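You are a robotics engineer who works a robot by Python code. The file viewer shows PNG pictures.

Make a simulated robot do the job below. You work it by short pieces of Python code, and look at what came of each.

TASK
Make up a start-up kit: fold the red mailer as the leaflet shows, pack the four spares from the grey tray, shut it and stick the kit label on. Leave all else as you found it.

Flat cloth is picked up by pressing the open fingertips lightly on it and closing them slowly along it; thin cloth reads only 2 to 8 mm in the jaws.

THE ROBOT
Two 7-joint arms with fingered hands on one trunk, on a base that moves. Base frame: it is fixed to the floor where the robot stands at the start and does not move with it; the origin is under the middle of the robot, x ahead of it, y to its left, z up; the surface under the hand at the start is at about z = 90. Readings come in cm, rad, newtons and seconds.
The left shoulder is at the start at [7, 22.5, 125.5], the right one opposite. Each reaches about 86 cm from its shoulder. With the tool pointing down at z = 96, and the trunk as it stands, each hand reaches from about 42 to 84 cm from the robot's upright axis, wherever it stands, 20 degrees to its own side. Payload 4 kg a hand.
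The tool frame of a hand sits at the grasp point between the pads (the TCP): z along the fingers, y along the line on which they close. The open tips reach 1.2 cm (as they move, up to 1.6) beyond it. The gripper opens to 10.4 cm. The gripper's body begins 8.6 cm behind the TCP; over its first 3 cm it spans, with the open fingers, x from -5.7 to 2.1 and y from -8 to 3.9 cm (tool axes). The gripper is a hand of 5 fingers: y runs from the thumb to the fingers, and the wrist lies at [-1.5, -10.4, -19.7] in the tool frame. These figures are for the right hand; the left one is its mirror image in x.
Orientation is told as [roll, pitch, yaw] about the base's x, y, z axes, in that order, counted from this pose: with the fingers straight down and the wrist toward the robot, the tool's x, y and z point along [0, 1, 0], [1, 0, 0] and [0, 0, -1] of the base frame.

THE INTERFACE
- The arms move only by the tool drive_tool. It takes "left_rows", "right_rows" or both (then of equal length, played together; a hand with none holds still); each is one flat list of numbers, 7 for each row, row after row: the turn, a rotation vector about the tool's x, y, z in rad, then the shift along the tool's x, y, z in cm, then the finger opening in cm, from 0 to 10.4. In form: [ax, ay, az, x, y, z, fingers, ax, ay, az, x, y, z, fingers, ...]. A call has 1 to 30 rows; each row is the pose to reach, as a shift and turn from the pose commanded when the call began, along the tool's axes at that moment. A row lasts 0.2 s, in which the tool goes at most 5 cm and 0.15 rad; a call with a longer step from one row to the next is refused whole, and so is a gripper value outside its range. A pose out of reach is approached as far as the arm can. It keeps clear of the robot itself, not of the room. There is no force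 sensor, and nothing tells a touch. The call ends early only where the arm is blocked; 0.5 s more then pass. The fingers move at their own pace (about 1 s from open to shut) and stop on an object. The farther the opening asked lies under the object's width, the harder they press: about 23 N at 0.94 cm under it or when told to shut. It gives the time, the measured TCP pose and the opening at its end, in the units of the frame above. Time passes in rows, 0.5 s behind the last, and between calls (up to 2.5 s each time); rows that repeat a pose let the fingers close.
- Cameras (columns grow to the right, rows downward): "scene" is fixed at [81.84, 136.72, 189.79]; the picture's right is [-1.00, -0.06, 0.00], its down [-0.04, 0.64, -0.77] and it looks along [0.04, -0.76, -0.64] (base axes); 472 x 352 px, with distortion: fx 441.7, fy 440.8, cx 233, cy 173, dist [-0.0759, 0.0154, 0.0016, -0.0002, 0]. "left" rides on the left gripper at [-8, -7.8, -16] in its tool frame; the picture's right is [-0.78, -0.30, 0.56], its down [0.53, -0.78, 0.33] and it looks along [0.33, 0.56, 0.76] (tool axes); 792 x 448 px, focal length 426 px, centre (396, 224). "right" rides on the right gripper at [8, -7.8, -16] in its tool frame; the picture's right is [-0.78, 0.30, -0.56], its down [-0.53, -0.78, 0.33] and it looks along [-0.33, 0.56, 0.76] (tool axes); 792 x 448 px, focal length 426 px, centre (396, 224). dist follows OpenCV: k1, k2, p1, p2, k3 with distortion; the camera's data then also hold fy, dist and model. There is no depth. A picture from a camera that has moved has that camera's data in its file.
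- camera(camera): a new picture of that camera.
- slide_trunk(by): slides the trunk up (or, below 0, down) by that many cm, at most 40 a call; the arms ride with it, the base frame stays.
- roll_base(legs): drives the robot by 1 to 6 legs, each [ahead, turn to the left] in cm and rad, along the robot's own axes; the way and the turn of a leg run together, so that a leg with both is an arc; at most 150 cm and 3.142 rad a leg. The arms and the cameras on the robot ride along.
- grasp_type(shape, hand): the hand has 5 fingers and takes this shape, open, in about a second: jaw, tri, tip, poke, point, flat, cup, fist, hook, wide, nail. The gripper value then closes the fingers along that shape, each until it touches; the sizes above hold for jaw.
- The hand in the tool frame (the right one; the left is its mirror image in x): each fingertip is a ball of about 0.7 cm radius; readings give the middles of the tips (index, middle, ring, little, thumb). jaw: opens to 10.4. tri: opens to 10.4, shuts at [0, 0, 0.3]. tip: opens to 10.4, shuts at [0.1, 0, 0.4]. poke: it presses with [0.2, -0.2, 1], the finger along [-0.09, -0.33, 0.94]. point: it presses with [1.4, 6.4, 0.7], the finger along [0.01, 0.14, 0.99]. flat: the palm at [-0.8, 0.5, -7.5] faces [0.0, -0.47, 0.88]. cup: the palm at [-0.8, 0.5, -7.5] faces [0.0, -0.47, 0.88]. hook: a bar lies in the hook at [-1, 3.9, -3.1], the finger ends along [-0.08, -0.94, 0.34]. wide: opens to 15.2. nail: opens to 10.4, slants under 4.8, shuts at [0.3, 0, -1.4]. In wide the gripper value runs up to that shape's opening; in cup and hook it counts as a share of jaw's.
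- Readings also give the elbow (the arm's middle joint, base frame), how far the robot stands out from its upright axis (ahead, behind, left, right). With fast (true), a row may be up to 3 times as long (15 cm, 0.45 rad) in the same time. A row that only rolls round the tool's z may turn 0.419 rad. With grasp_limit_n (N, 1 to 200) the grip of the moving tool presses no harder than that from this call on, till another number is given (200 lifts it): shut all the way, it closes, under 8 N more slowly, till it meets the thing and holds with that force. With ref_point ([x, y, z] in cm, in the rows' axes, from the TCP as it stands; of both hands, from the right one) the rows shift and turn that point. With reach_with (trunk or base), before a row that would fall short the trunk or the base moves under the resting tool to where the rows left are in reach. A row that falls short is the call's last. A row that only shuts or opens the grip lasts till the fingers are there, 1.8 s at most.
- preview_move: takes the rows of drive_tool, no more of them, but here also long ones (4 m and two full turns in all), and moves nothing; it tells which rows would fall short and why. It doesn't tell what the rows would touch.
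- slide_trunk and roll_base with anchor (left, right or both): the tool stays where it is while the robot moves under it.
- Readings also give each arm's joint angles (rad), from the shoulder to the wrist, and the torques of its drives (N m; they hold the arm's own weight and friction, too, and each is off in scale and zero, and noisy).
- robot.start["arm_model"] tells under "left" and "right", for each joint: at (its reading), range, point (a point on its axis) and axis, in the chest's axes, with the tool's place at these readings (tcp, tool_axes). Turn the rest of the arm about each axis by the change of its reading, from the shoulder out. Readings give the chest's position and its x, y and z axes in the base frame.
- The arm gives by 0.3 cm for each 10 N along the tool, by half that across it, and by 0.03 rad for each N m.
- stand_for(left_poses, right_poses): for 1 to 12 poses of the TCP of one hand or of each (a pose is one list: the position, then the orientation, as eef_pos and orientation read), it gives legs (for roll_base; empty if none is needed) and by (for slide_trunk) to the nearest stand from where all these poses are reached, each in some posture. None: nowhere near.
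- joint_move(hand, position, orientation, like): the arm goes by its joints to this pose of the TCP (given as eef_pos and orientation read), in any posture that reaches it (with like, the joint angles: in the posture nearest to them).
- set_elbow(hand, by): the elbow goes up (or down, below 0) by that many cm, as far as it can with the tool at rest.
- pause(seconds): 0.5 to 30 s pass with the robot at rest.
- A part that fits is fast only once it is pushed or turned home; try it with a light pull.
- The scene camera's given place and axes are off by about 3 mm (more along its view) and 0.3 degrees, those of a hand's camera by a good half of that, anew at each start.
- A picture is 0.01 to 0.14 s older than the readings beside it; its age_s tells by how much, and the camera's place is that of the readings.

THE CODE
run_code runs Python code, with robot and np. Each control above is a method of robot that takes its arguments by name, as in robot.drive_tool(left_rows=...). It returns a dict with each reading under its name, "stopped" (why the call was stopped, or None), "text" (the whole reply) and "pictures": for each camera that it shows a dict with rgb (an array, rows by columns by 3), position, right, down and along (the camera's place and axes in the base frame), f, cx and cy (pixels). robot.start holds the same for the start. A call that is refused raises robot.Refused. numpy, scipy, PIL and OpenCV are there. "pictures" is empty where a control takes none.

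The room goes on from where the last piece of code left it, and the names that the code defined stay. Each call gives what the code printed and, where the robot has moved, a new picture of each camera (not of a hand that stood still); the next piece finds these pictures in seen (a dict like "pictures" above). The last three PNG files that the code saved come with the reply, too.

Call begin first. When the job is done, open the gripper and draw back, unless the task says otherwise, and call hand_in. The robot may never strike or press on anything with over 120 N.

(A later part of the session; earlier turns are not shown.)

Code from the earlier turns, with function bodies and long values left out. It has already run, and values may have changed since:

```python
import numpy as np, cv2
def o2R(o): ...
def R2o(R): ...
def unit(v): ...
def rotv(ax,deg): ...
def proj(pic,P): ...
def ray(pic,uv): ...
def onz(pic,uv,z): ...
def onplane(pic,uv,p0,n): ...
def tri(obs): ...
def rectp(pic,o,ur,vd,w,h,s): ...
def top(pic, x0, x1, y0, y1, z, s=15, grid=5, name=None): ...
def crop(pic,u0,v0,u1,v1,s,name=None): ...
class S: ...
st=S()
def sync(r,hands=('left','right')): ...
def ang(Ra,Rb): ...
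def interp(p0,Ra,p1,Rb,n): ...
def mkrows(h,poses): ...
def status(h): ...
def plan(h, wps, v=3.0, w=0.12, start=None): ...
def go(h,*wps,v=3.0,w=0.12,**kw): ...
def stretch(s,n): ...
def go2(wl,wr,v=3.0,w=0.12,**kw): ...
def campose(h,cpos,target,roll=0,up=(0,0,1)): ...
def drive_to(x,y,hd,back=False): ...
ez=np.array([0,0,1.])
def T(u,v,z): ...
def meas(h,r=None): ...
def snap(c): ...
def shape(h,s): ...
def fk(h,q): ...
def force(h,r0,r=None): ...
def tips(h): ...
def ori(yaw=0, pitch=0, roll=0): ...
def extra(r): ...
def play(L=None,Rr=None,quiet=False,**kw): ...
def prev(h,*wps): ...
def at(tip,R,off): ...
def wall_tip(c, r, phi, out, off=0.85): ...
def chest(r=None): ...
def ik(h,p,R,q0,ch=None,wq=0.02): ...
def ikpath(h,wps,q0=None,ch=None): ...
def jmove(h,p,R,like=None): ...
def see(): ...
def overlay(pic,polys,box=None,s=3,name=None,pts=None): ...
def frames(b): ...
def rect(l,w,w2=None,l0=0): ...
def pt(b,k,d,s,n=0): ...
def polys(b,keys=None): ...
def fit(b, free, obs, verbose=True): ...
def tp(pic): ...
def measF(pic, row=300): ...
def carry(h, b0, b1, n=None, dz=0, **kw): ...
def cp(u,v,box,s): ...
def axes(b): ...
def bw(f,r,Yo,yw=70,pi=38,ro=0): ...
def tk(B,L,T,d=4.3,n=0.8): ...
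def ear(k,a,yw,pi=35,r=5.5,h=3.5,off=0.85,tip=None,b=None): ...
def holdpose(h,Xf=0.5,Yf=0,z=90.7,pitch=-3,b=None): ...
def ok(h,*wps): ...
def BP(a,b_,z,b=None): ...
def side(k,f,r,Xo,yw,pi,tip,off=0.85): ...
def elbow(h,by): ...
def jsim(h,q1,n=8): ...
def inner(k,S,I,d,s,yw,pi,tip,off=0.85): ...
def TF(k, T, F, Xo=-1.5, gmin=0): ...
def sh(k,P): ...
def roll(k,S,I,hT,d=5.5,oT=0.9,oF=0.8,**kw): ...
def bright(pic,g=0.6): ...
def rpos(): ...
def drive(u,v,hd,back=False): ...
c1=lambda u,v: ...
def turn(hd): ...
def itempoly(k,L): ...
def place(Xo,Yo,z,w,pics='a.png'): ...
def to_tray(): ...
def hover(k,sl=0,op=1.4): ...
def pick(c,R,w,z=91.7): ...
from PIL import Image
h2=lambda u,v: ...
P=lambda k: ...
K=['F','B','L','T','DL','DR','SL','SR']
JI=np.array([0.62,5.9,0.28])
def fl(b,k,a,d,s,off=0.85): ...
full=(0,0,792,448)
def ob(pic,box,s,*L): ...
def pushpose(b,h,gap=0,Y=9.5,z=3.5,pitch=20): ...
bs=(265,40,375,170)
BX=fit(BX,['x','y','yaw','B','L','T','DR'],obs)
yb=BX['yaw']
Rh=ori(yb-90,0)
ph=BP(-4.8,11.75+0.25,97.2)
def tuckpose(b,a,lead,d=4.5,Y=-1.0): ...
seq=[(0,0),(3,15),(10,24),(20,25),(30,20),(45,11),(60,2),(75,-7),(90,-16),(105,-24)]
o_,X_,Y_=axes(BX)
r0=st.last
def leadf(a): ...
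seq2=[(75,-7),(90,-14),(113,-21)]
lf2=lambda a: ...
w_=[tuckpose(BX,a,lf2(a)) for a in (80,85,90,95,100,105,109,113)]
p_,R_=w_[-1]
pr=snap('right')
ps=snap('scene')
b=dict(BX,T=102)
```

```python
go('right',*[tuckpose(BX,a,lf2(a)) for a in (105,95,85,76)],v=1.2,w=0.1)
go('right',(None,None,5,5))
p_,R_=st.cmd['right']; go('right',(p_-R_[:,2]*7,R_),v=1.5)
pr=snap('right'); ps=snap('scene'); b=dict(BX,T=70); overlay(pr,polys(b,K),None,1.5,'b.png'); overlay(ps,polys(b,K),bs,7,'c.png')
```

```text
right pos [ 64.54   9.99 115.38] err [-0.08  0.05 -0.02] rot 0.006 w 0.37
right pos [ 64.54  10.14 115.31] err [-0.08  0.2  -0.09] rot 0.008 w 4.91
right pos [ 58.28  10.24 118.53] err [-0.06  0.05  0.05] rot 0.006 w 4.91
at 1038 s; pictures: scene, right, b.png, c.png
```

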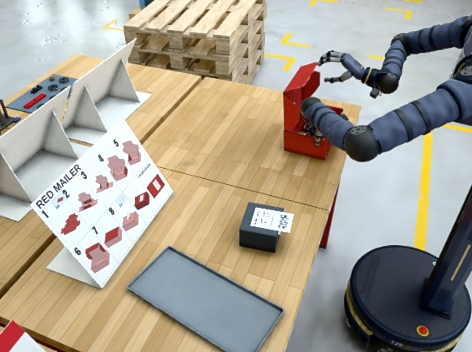

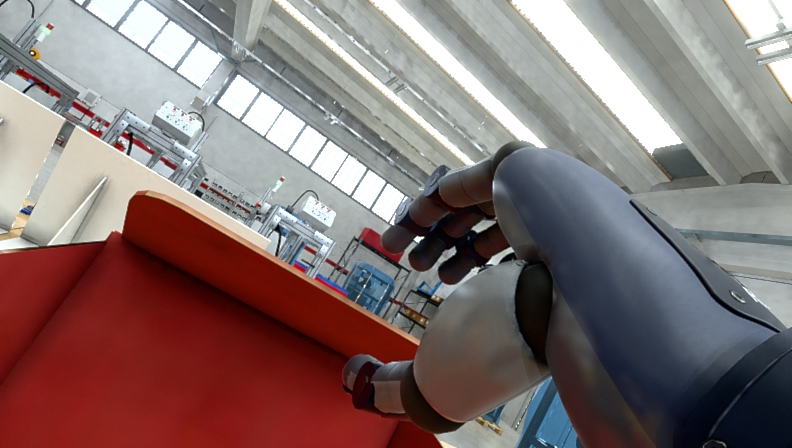

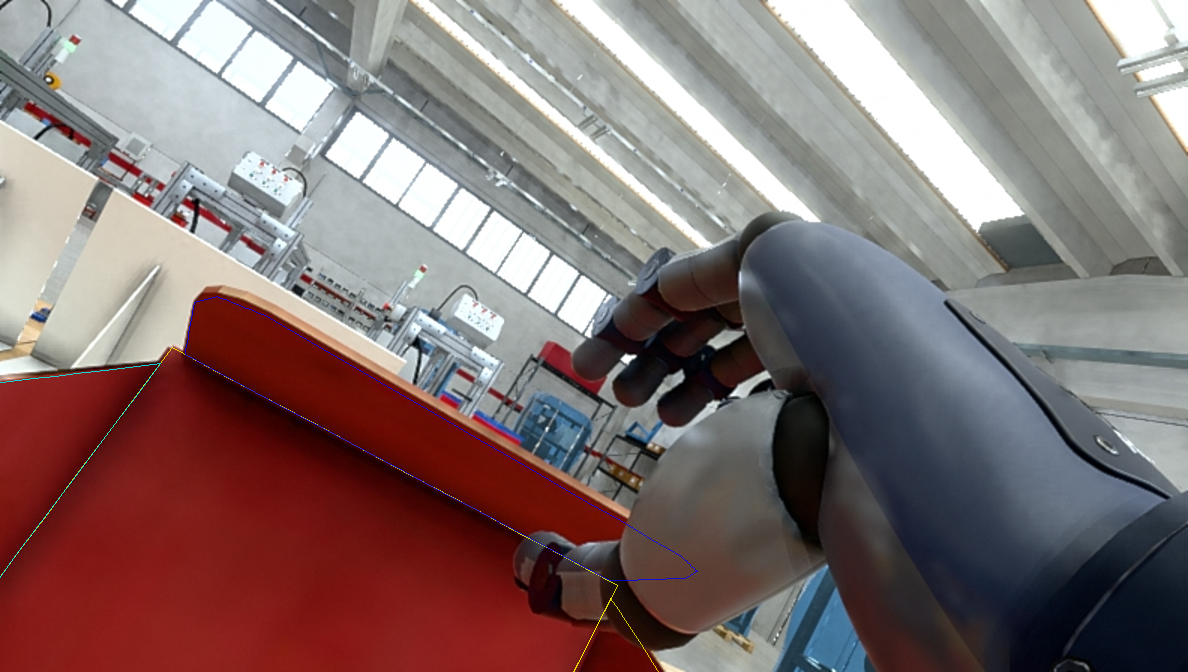

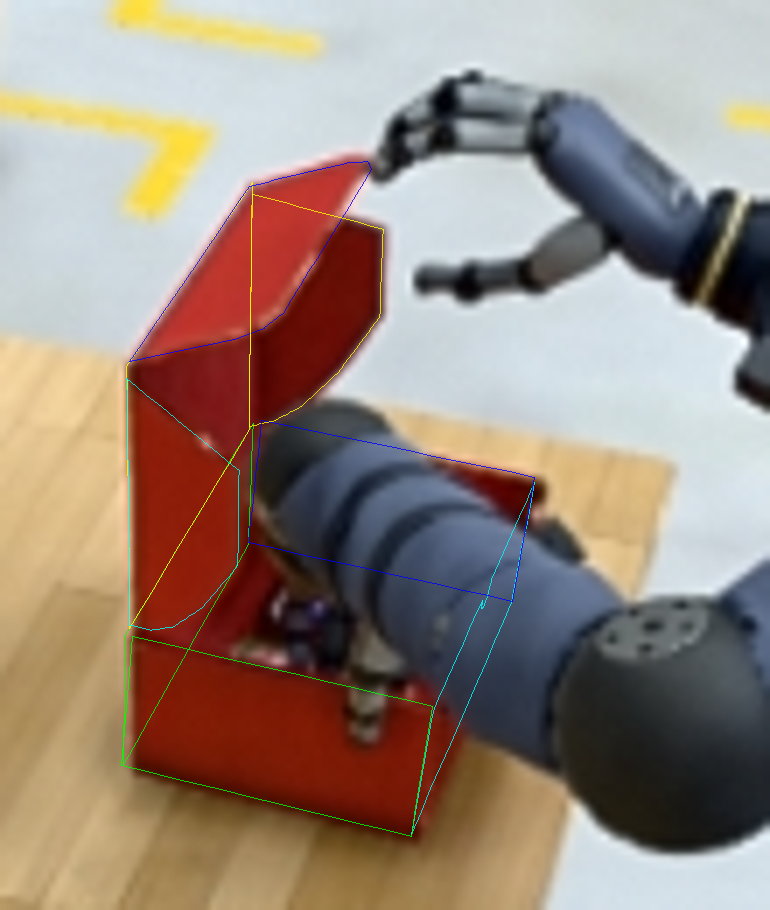

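```python
BX['T']=69
go('left',(None,None,4.0,5),grasp_limit_n=200); go('left',(ph+ez*5,Rh),(ph+ez*9+[-2,5,0],Rh),v=1.5)
def sq(b,h,a,phi,d=3.5,s=12.0,off=0.92):
    sg=1 if h=='left' else -1; R=ori(b['yaw']-sg*25,0,-sg*15); c=dict(b,L=180-phi-b['B'])
    return at(fl(c,'DL' if sg>0 else 'DR',a,d,s,off),R,JI*[-sg,1,1]),R
ph0=180-BX['B']-BX['L']; print(ph0)
for h in ('left','right'):
    sg=1 if h=='left' else -1
    p_,R_=sq(BX,h,50,ph0)
    w_=[(p_+[-3,sg*4,6],R_),(p_,R_),sq(BX,h,97,ph0),sq(BX,h,97,60),sq(BX,h,97,40),sq(BX,h,97,25)]
    print(prev(h,*w_)); ikpath(h,w_)
```

```text
left pos [55.25 23.45 97.1 ] err [ 0.04  0.12 -0.1 ] rot 0.005 w 4.07
left pos [ 53.28  28.35 106.09] err [ 0.08  0.01 -0.11] rot 0.003 w 4.11
94.63921635837144
every row is in reach
[ 1.3   1.08 -1.26  1.96  1.38 -1.    0.58] 0.0 0.0 elbow [ 34.  67. 132.]
[ 1.21  0.92 -1.3   1.82  1.24 -0.92  0.61] 0.0 0.0 elbow [ 37.  63. 129.]
[ 1.2   0.89 -1.3   1.88  1.16 -0.96  0.72] 0.0 0.0 elbow [ 37.  62. 128.]
[ 1.06  0.98 -1.31  2.09  0.96 -0.93  0.88] 0.0 0.0 elbow [ 34.  65. 127.]
[ 0.95  0.99 -1.32  2.13  0.82 -0.89  0.94] 0.0 0.0 elbow [ 33.  65. 125.]
[ 0.86  0.98 -1.32  2.11  0.73 -0.84  0.96] 0.0 0.0 elbow [ 32.  65. 123.]
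every row is in reach
[ 0.92  0.95 -0.69  1.76  1.41 -1.26  0.19] 0.0 0.0 elbow [ 24. -32. 125.]
[ 0.9   0.83 -0.81  1.67  1.29 -1.15  0.2 ] 0.0 0.0 elbow [ 27. -30. 123.]
[ 0.91  0.83 -0.86  1.75  1.25 -1.13  0.3 ] 0.0 0.0 elbow [ 27. -30. 123.]
[ 0.75  0.98 -0.88  1.98  1.18 -1.02  0.41] 0.0 0.0 elbow [ 22. -32. 123.]
[ 0.65  1.02 -0.9   2.02  1.1  -0.92  0.44] 0.0 0.0 elbow [ 20. -33. 122.]
[ 0.59  1.02 -0.93  2.    1.04 -0.85  0.43] 0.0 0.0 elbow [ 19. -33. 121.]
at 1044 s; pictures: scene, left
```

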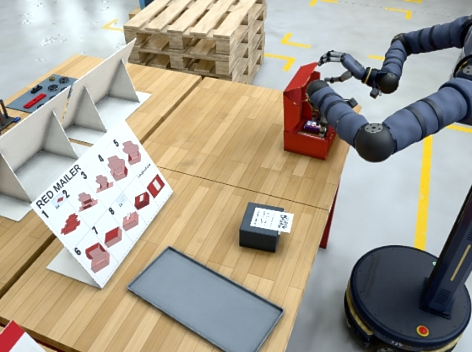

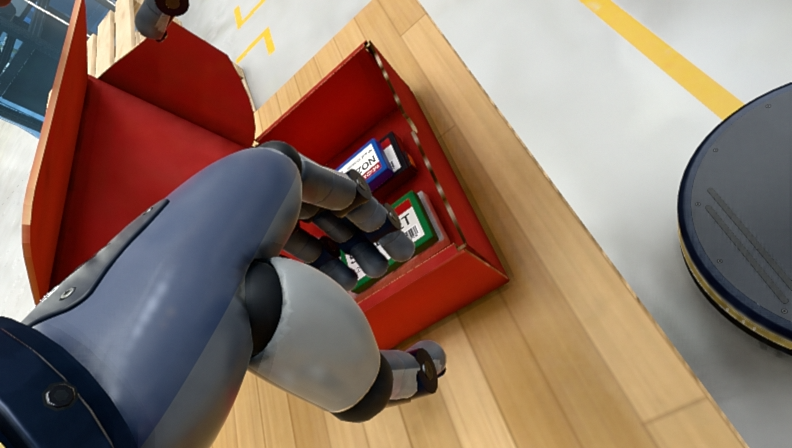

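```python
pL,RL_=sq(BX,'left',50,ph0); pR,RR_=sq(BX,'right',50,ph0)
wl=[(BP(-6,25,114),ori(yb-50,0,-5),10.4),(pL+[0,5,2],RL_)]
wr=[(BP(-6,-8,122),ori(yb+5,45,0),10.4),(BP(-4,-22,119),ori(yb+20,8,10)),(pR+[0,-5,2],RR_)]
ok('left',*wl); ok('right',*wr)
go2(wl,wr); go2([(pL,RL_)],[(pR,RR_)],v=1.0)
pl=snap('left'); pr=snap('right'); overlay(pl,polys(BX,K),None,1.5,'a.png',pts=tips('left')); overlay(pr,polys(BX,K),None,1.5,'b.png',pts=tips('right'))
```

```text
left pos [ 62.5   33.47 112.76] err [ 0.02  0.22 -0.11] rot 0.006 w 10.39
right pos [ 61.14 -11.01 112.84] err [ 0.03  0.13 -0.03] rot 0.002 w 9.59
left pos [ 62.52  28.34 110.89] err [0.03 0.09 0.02] rot 0.004 w 10.39
right pos [ 61.09  -6.2  110.8 ] err [-0.02 -0.07 -0.07] rot 0.002 w 9.59
at 1050 s; pictures: scene, right, left, a.png, b.png
```

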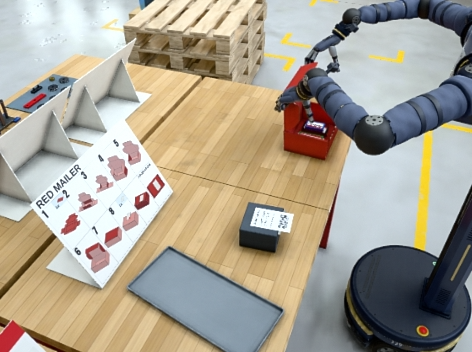

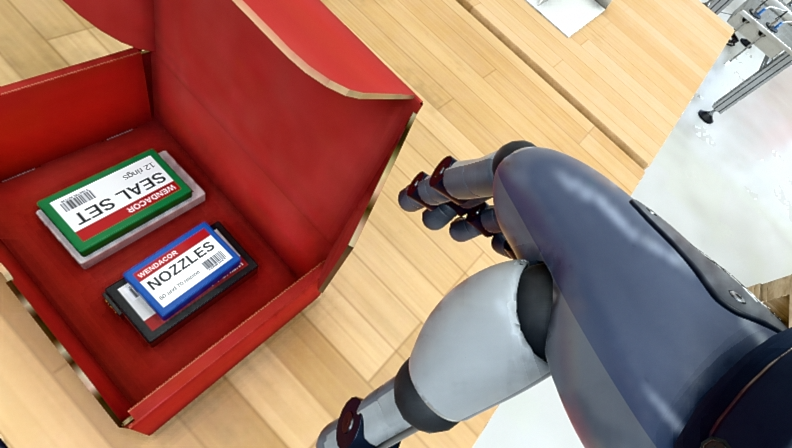

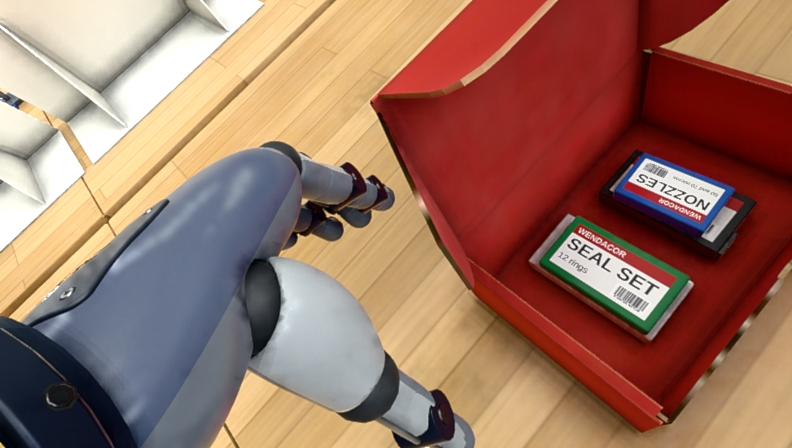

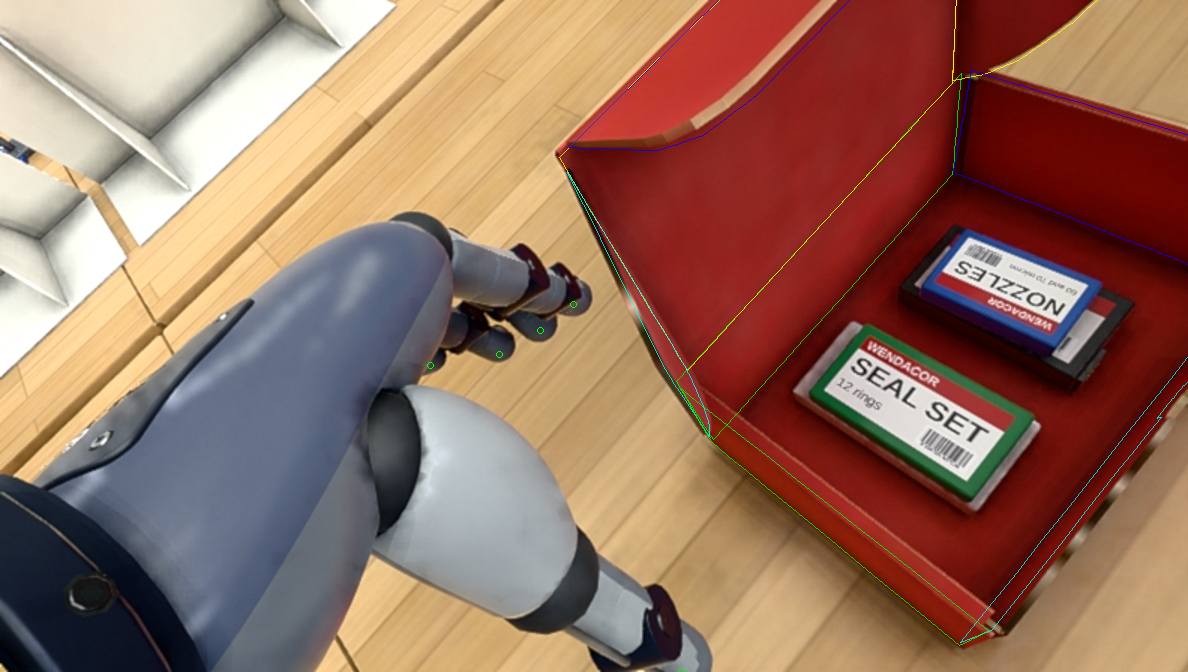

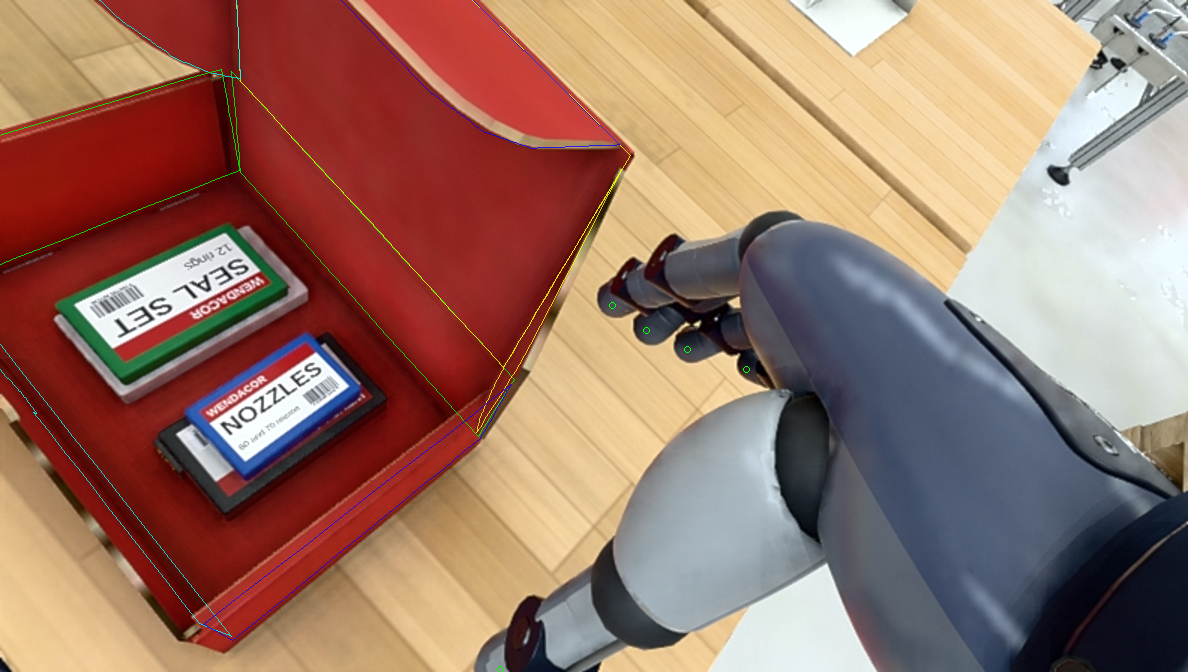

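```python
b1_=(560,330,760,448); b2_=(60,330,260,448)
overlay(pl,polys(BX,K+['base']),b1_,6,'a.png'); overlay(pr,polys(BX,K+['base']),b2_,6,'b.png'); overlay(snap('scene'),polys(BX,K),bs,7,'c.png')
```

```text
at 1052 s; pictures: a.png, b.png, c.png
```

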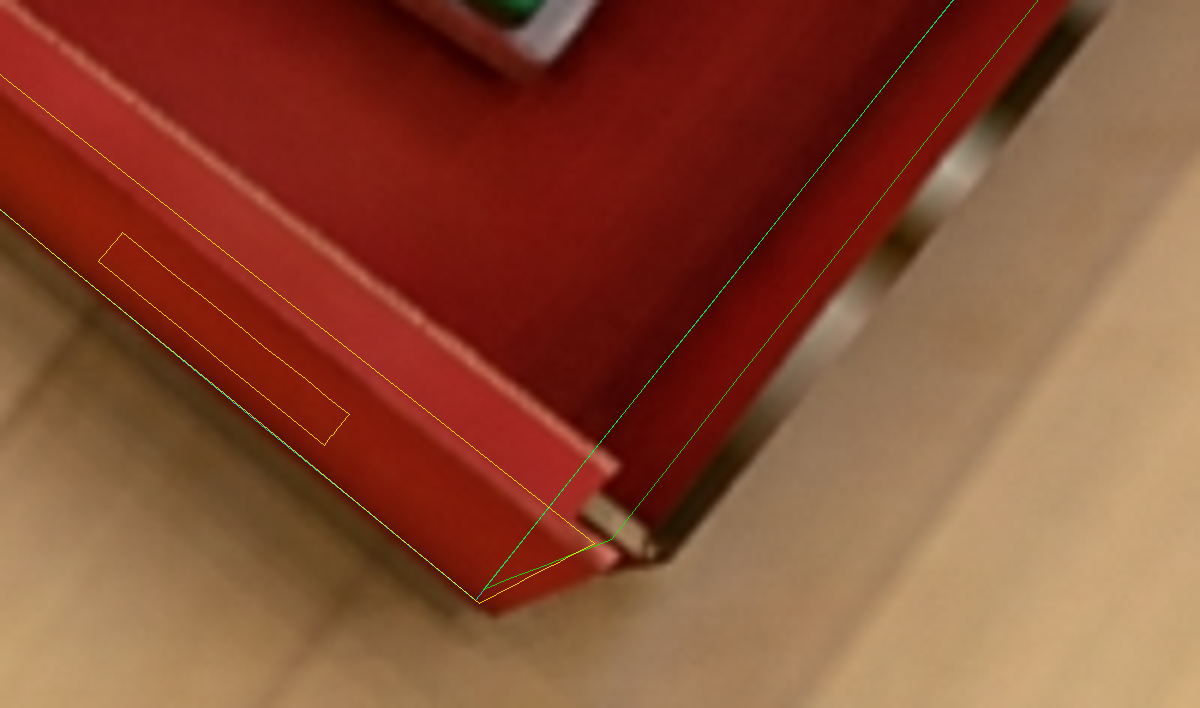

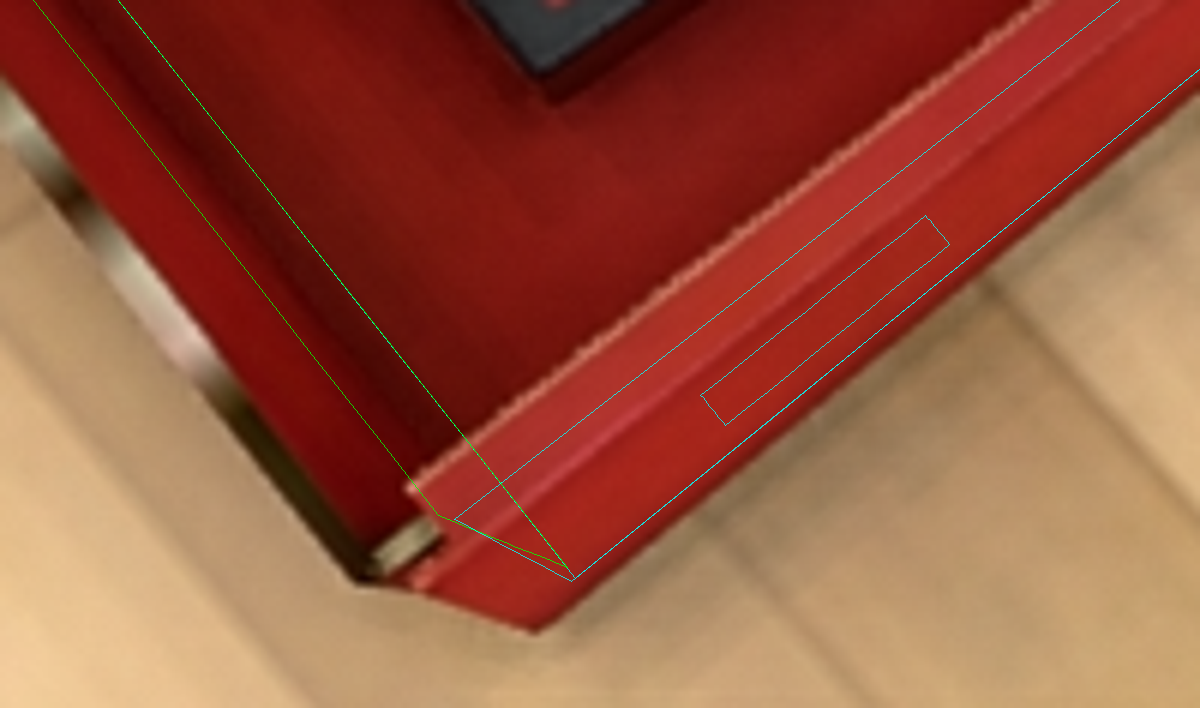

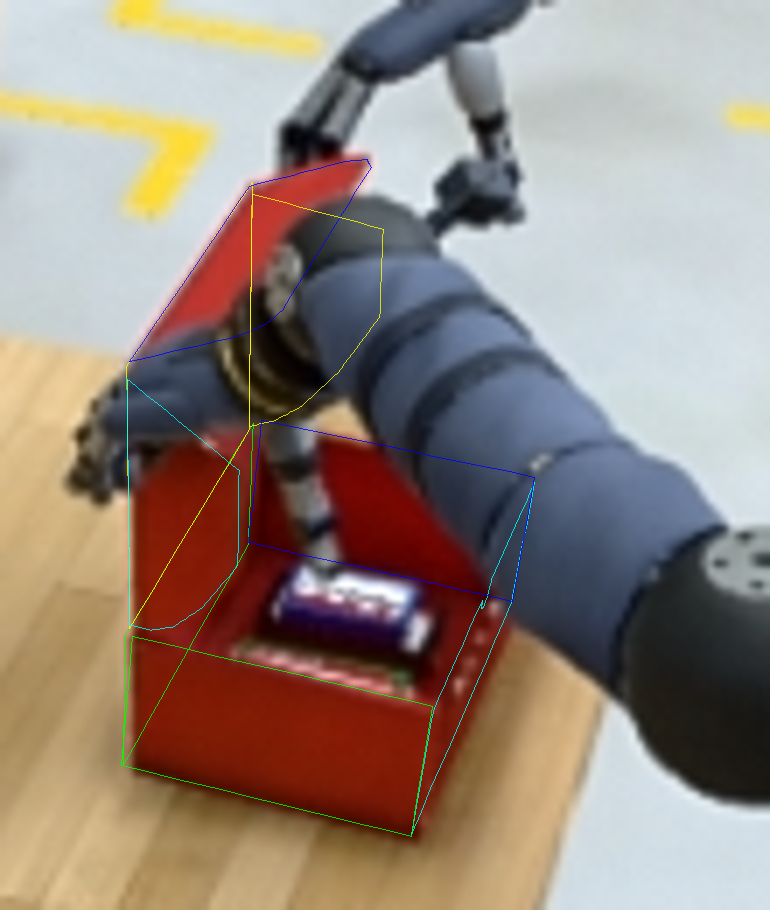

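```python
obs=ob(pl,b1_,6,(492,612,'base',-8.0,12.2),(612,562,'SL',8.5,-8.0))+ob(pr,b2_,6,(537,630,'base',-8.0,-12.2),(421,585,'SR',8.5,-8.0))+\
 ob(pl,full,1.5,(556,153,'L',15.4,11.15),(975,73,'SR',8.5,8.0),(953,80,'L',0,-11.15))+ob(pr,full,1.5,(634,154,'L',15.4,-11.15),(217,71,'SL',8.5,8.0),(238,79,'L',0,11.15))
BX=fit(BX,['x','y','yaw','B','L'],obs); BX['F']=88; yb=BX['yaw']; ph0=180-BX['B']-BX['L']
r0=st.last
go2([sq(BX,'left',a,ph0) for a in (60,68,76,84,91,97)],[sq(BX,'right',a,ph0) for a in (60,68,76,84,91,97)],v=0.4)
b=dict(BX,DL=97,DR=97)
pl=snap('left'); pr=snap('right'); overlay(pl,polys(b,K),None,1.5,'a.png',pts=tips('left')); overlay(pr,polys(b,K),None,1.5,'b.png',pts=tips('right')); print(np.round(force('right',r0),1),np.round(force('left',r0),1))
```

```text
{'x': 59.2, 'y': 11.11, 'yaw': -2.54, 'B': 84.62, 'L': -0.41} res [ 1.3  1.9  2.5  0.2  1.4 -3.2 -1.  -5.5  0.2  0.3  2.9 -1.8  1.3  2.1
  1.   1.3  0.4 -0.6  2.5  2.7]
left pos [ 61.25  25.9  111.1 ] err [0.1  0.12 0.08] rot 0.004 w 10.36
right pos [ 59.89  -3.73 111.16] err [ 0.05 -0.05  0.14] rot 0.002 w 9.59
[-1.7 -4.   2.3] [-1.3  5.5  1.5]
at 1057 s; pictures: scene, right, left, a.png, b.png
```

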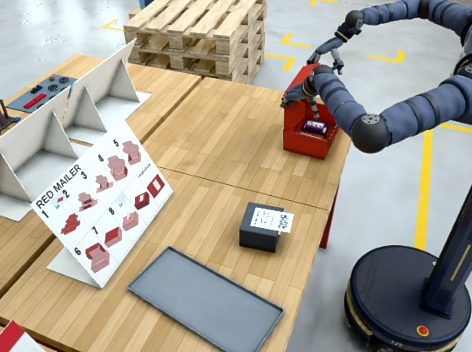

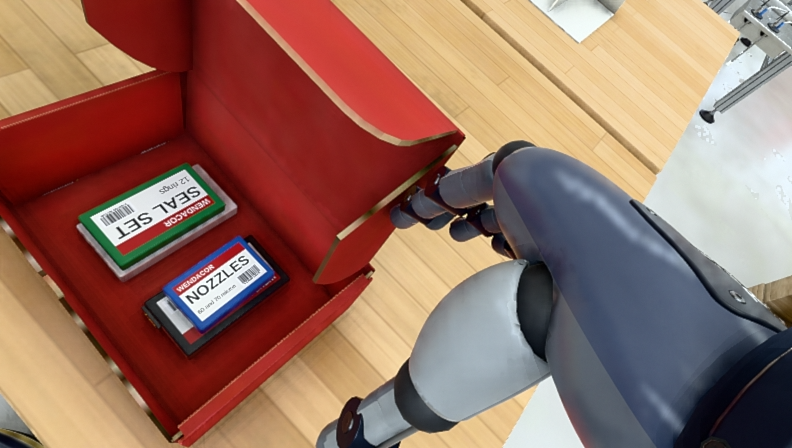

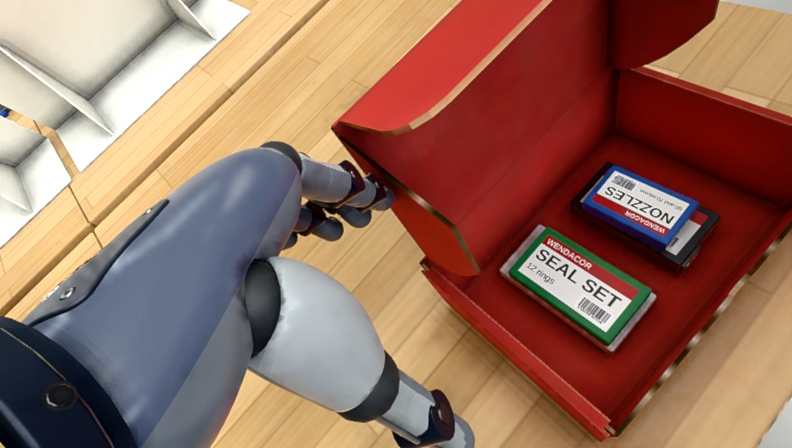

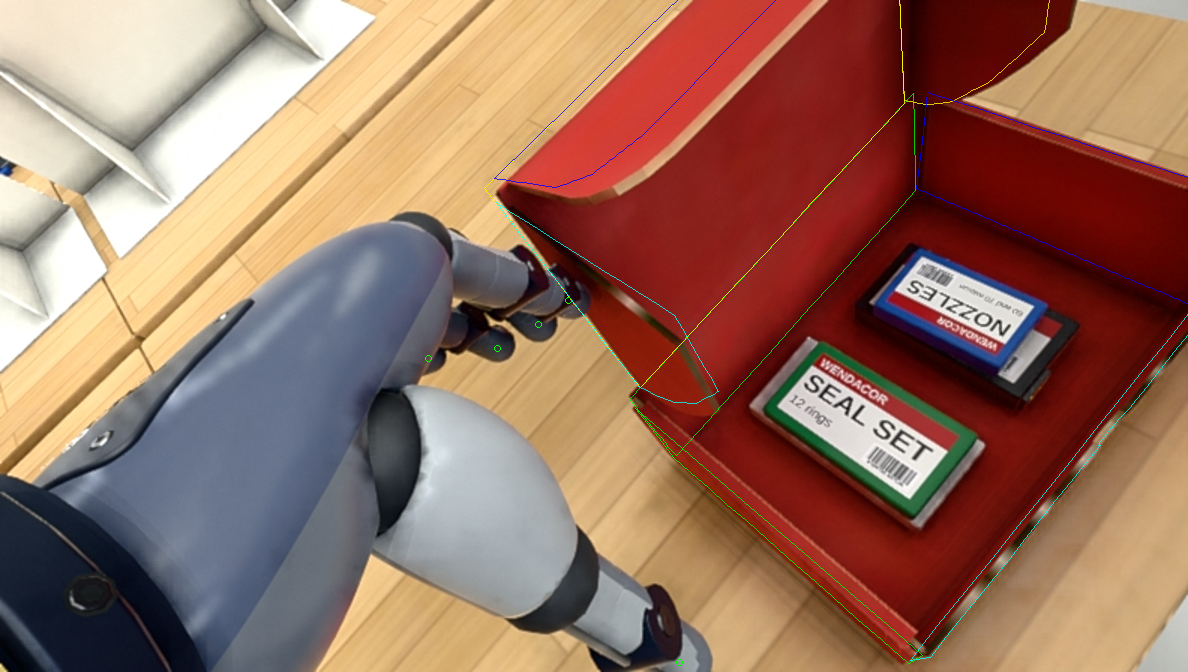

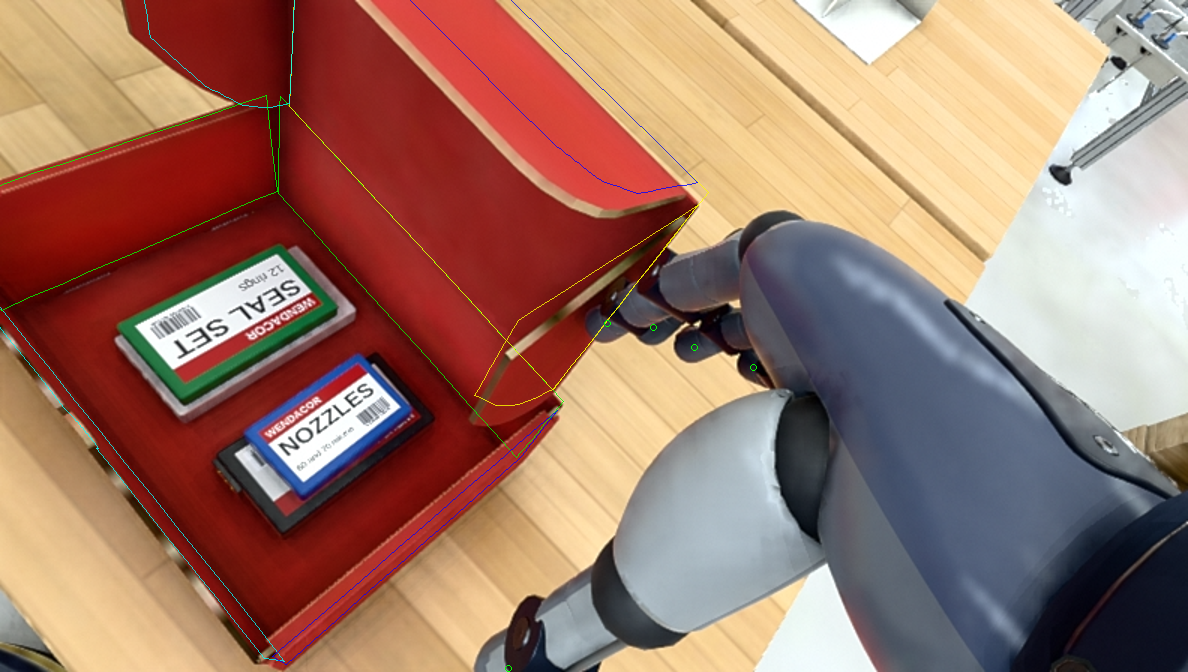

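```python
print(st.grip, st.last['right_fingertips'], st.last['left_fingertips'], st.last['right_width'],st.last['left_width'])
obs=ob(pl,full,1.5,(496,191,'L',15.4,11.15),(718,410,'DL',7.3,6.7),(686,340,'DL',7.3,12.1),(907,662,'base',-8.0,12.2),(632,399,'SL',8.5,8.0),(1066,30,'DR',7.3,6.7),(904,103,'L',0,-11.15))+\
    ob(pr,full,1.5,(699,204,'L',15.4,-11.15),(473,421,'DR',7.3,6.7),(508,355,'DR',7.3,12.1),(279,668,'base',-8.0,-12.2),(561,408,'SR',8.5,8.0),(130,31,'DL',7.3,6.7),(289,105,'L',0,11.15))
b=fit(dict(BX,DL=93,DR=93),['x','y','yaw','B','L','DL','DR'],obs)
for h,k in (('left','DL'),('right','DR')):
    o_,d_,s_,n_=frames(b)[k]; t=tips(h)[0]-o_; print(h,np.round([t@d_,t@s_,t@n_],2))
```

```text
{'left': 10.4, 'right': 10.4} [[0.61, 4.95, 0.5], [-1.1, 5.92, 0.4], [-2.78, 6.0, 0.06], [-4.18, 5.37, -1.68], [0.04, -5.99, 0.1]] [[-0.48, 5.84, 0.21], [1.02, 5.91, 0.38], [2.83, 5.9, 0.1], [4.39, 5.73, -1.84], [0.07, -5.88, 0.2]] 9.59 10.36
{'x': 59.24, 'y': 11.08, 'yaw': -3.07, 'B': 85.94, 'L': 0.8, 'DL': 92.53, 'DR': 92.12} res [ 1.   1.4  0.8  0.7 -3.7  1.4 -1.6  0.7  1.3  3.5  1.3  1.1  3.8  0.1
 -1.8  0.2 -0.2 -0.8  2.2 -1.2  3.9 -1.4 -1.5  2.4  2.8  4.4  0.4  1.6]
left [ 2.87 12.26 -0.99]
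right [ 3.58 12.02 -0.96]
at 1057 s; pictures: none, as the robot has not moved
```

```python
BX=b; ph0=180-BX['B']-BX['L']; o_,X_,Y_=axes(BX); hinge=pt(BX,'L',0,0)
base_={h:(st.cmd[h][0]+st.cmd[h][1]@(JI*[(-1 if h=='left' else 1),1,1]),st.cmd[h][1]) for h in ('left','right')}
def lower(h,phi,inw=0.15,shr=0.0):
    sg=1 if h=='left' else -1; t,R_=base_[h]; v=t-hinge; vy=(v@Y_)*Y_; vr=v-vy; vr=vr*(1-shr/np.linalg.norm(vr))
    t2=hinge+vy-sg*inw*Y_+rotv(Y_,-(ph0-phi))@vr
    return at(t2,R_,JI*[-sg,1,1]),R_
print(np.round(lower('left',70)[0]-st.cmd['left'][0],1))
phs=[(ph0,0),(89,0.1),(85,0.2),(80,0.3),(75,0.3),(70,0.3)]
go2([lower('left',p_,shr=s_) for p_,s_ in phs],[lower('right',p_,shr=s_) for p_,s_ in phs],v=0.5)
b=dict(BX,L=180-70-BX['B'],DL=95,DR=95)
pl=snap('left'); pr=snap('right'); overlay(pl,polys(b,K),None,1.5,'a.png',pts=tips('left')); overlay(pr,polys(b,K),None,1.5,'b.png',pts=tips('right')); print(np.round(force('right',r0),1),np.round(force('left',r0),1),st.last['right_fingertips'][0],st.last['left_fingertips'][0])
```

```text
[-4.7  0.1 -1.9]
left pos [ 56.67  25.9  108.88] err [0.02 0.04 0.02] rot 0.004 w 10.29
right pos [ 55.27  -3.38 108.95] err [-0.06 -0.09  0.01] rot 0.001 w 9.57
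[-0.2 -1.6  3.8] [1.3 1.2 2. ] [0.61, 4.95, 0.5] [-0.48, 4.89, 0.58]
at 1062 s; pictures: scene, right, left, a.png, b.png
```

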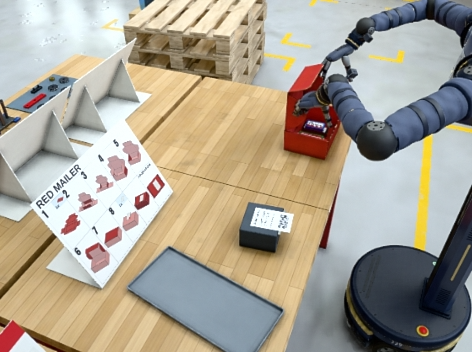

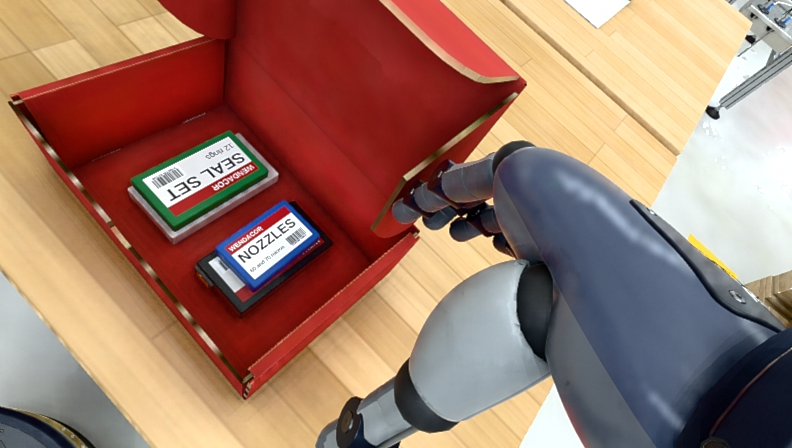

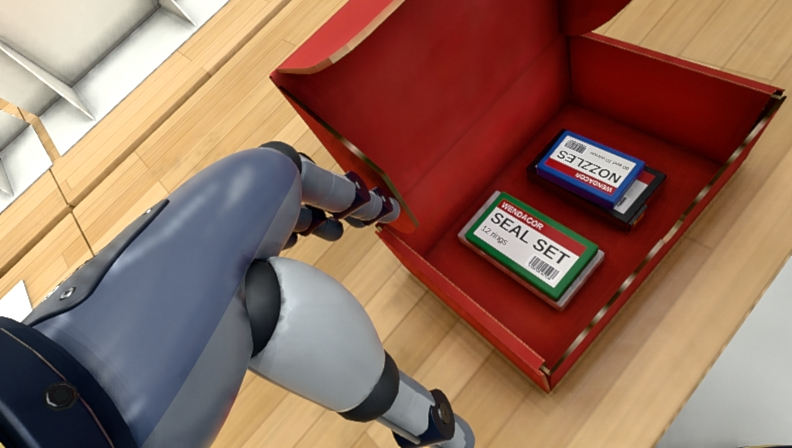

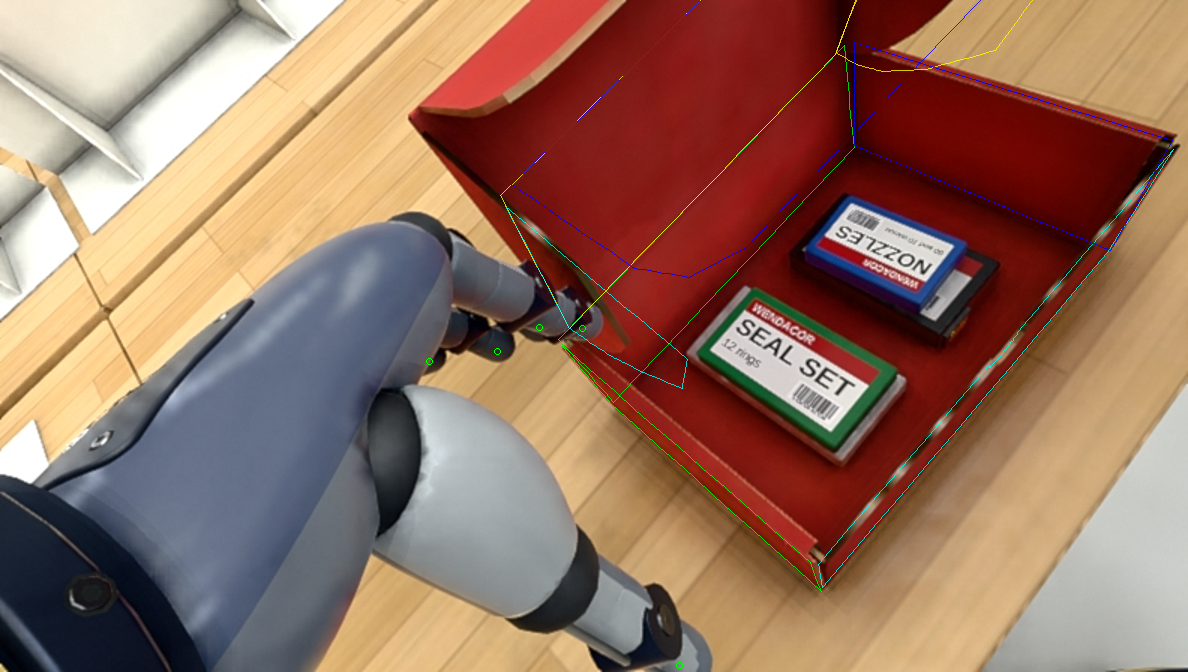

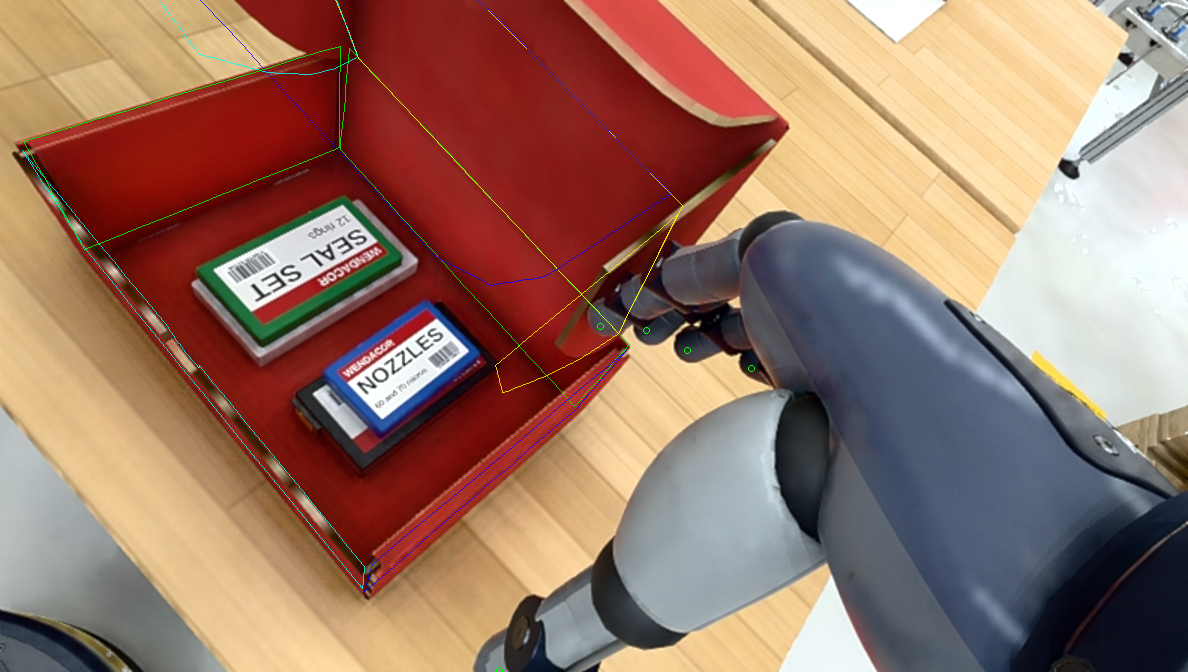

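```python
obs=ob(pl,full,1.5,(408,117,'L',15.4,11.15),(628,347,'DL',7.3,6.7),(821,591,'base',-8.0,12.2),(1176,138,'SR',8.5,-8.0),(853,49,'SR',8.5,8.0))+\
    ob(pr,full,1.5,(789,127,'L',15.4,-11.15),(557,344,'DR',7.3,6.7),(605,270,'DR',7.3,12.1),(367,598,'base',-8.0,-12.2),(629,347,'SR',8.5,8.0),(17,143,'SL',8.5,-8.0))
b=fit(dict(BX,DL=93,DR=93,L=8),['x','y','yaw','B','L','DL','DR'],obs)
for h,k in (('left','DL'),('right','DR')):
    o2,d_,s_,n_=frames(b)[k]; t=tips(h)[0]-o2; print(h,np.round([t@d_,t@s_,t@n_],2))
def zoom(pic,box,s,name,g=0.6):
    a=pic['rgb'][box[1]:box[3],box[0]:box[2]].astype(float)/255; a=(a**g*255).astype(np.uint8)
    Image.fromarray(a).resize(((box[2]-box[0])*s,(box[3]-box[1])*s),Image.LANCZOS).save(name)
zoom(pl,(520,0,660,90),8,'a.png'); zoom(pr,(140,0,280,90),8,'b.png'); overlay(snap('scene'),polys(b,K),bs,7,'c.png')
```

```text
{'x': 59.14, 'y': 11.0, 'yaw': -2.66, 'B': 87.38, 'L': 1.95, 'DL': 89.95, 'DR': 93.17} res [-1.4  0.9 -0.9 -0.8  2.9  1.  -0.4 -0.7  1.  -5.4 -3.8  0.4 -0.3  0.5
  0.8 -0.9 -0.4 -1.8 -0.9  2.1  2.   0.4]
left [ 7.42  9.73 -1.  ]
right [ 7.41  9.9  -1.05]
at 1064 s; pictures: a.png, b.png, c.png
```

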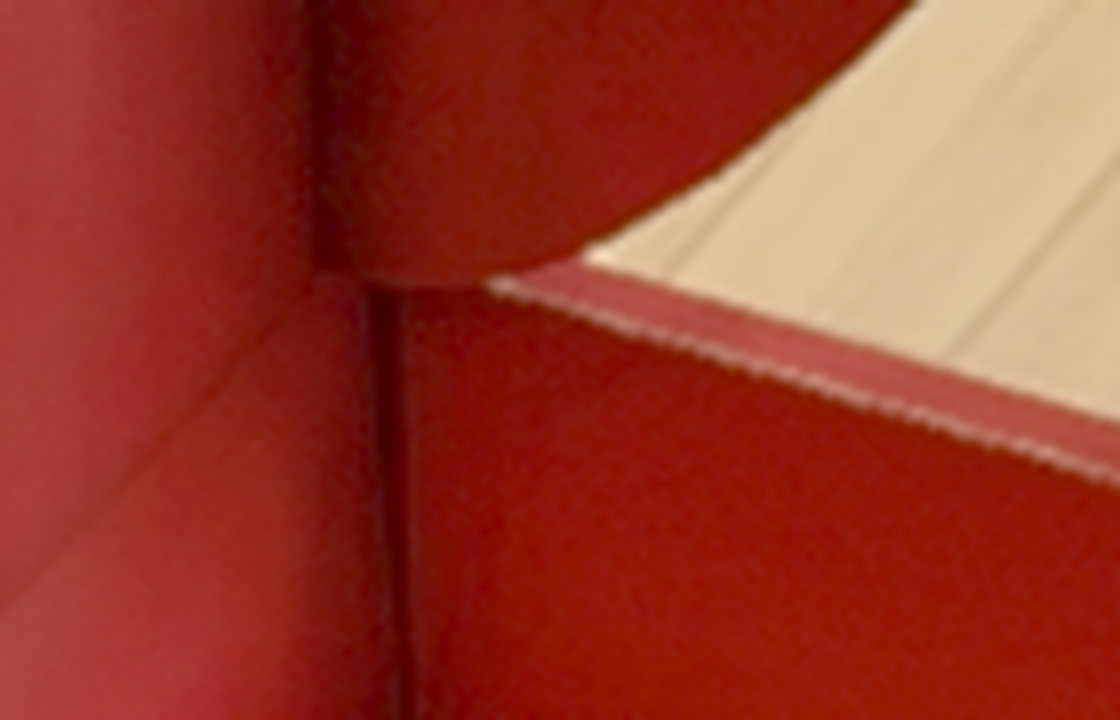

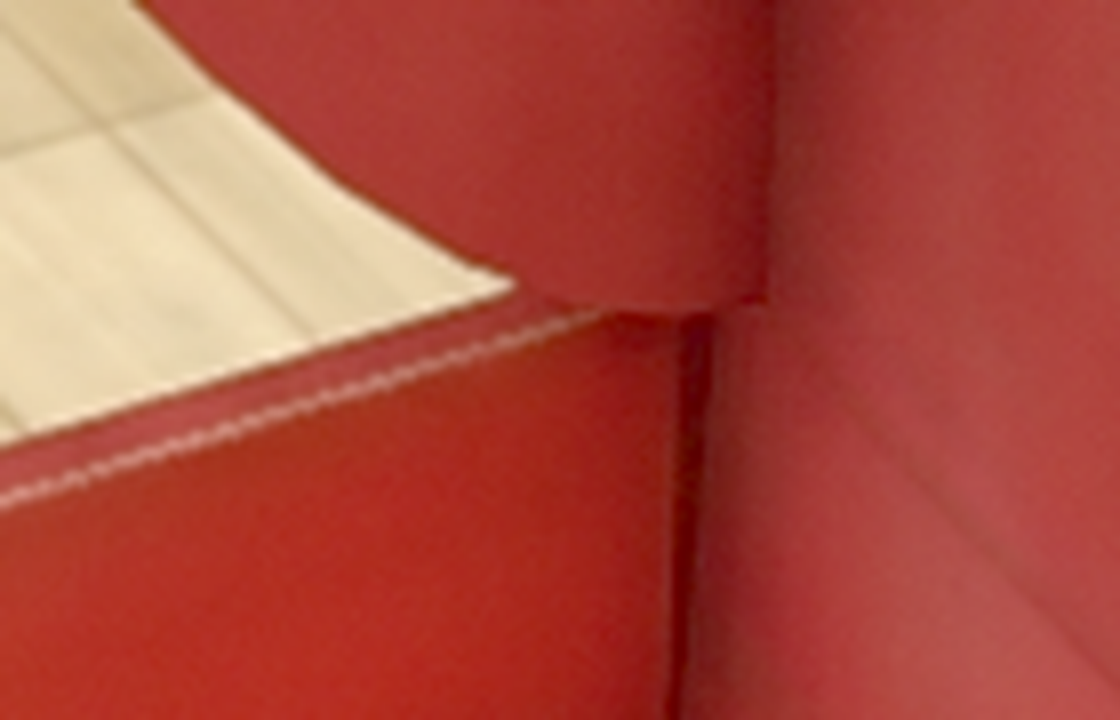

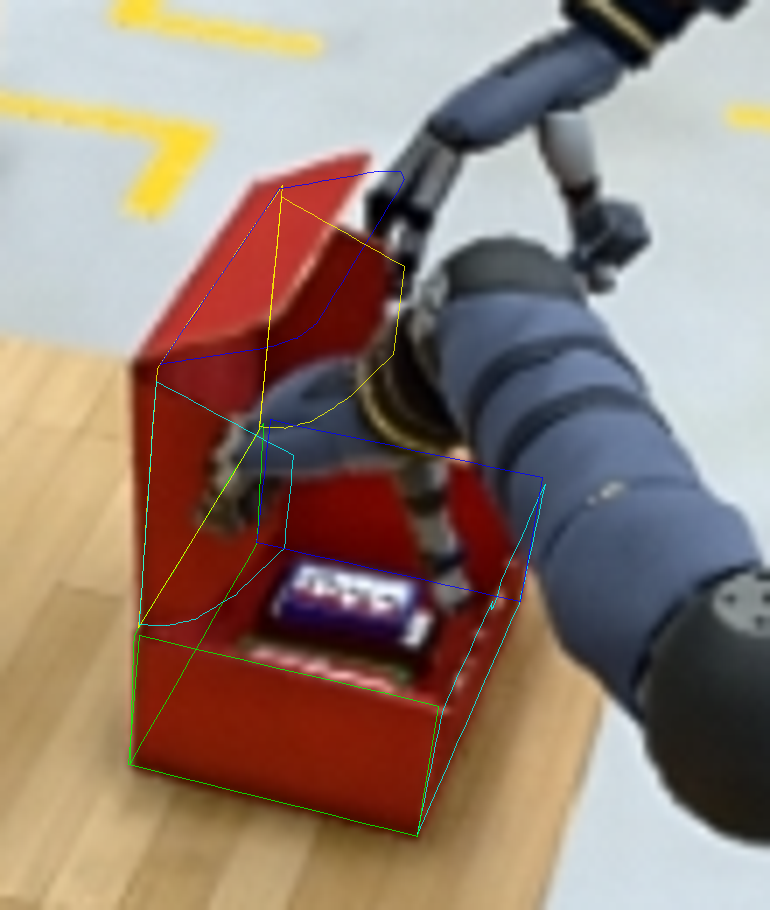

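```python
pL,RL_=st.cmd['left']; pR,RR_=st.cmd['right']
go2([(pL+Y_*2.5+X_*0.5,RL_),(pL+Y_*6+ez*3+X_*2,RL_)],[(pR-Y_*2.5+X_*0.5,RR_),(pR-Y_*6+ez*3+X_*2,RR_)],v=1.0)
pl=snap('left'); pr=snap('right'); b=dict(BX,B=85,L=0,DL=70,DR=70)
overlay(pl,polys(b,K),None,1.5,'a.png'); overlay(pr,polys(b,K),None,1.5,'b.png'); print(st.last['right_fingertips'][0],st.last['left_fingertips'][0])
```

```text
left pos [ 58.98  31.82 111.87] err [0.01 0.07 0.01] rot 0.005 w 10.39
right pos [ 57.06  -9.53 111.87] err [ 0.04 -0.15 -0.07] rot 0.002 w 9.71
[0.71, 5.81, 0.27] [-0.63, 5.76, 0.28]
at 1068 s; pictures: scene, right, left, a.png, b.png
```

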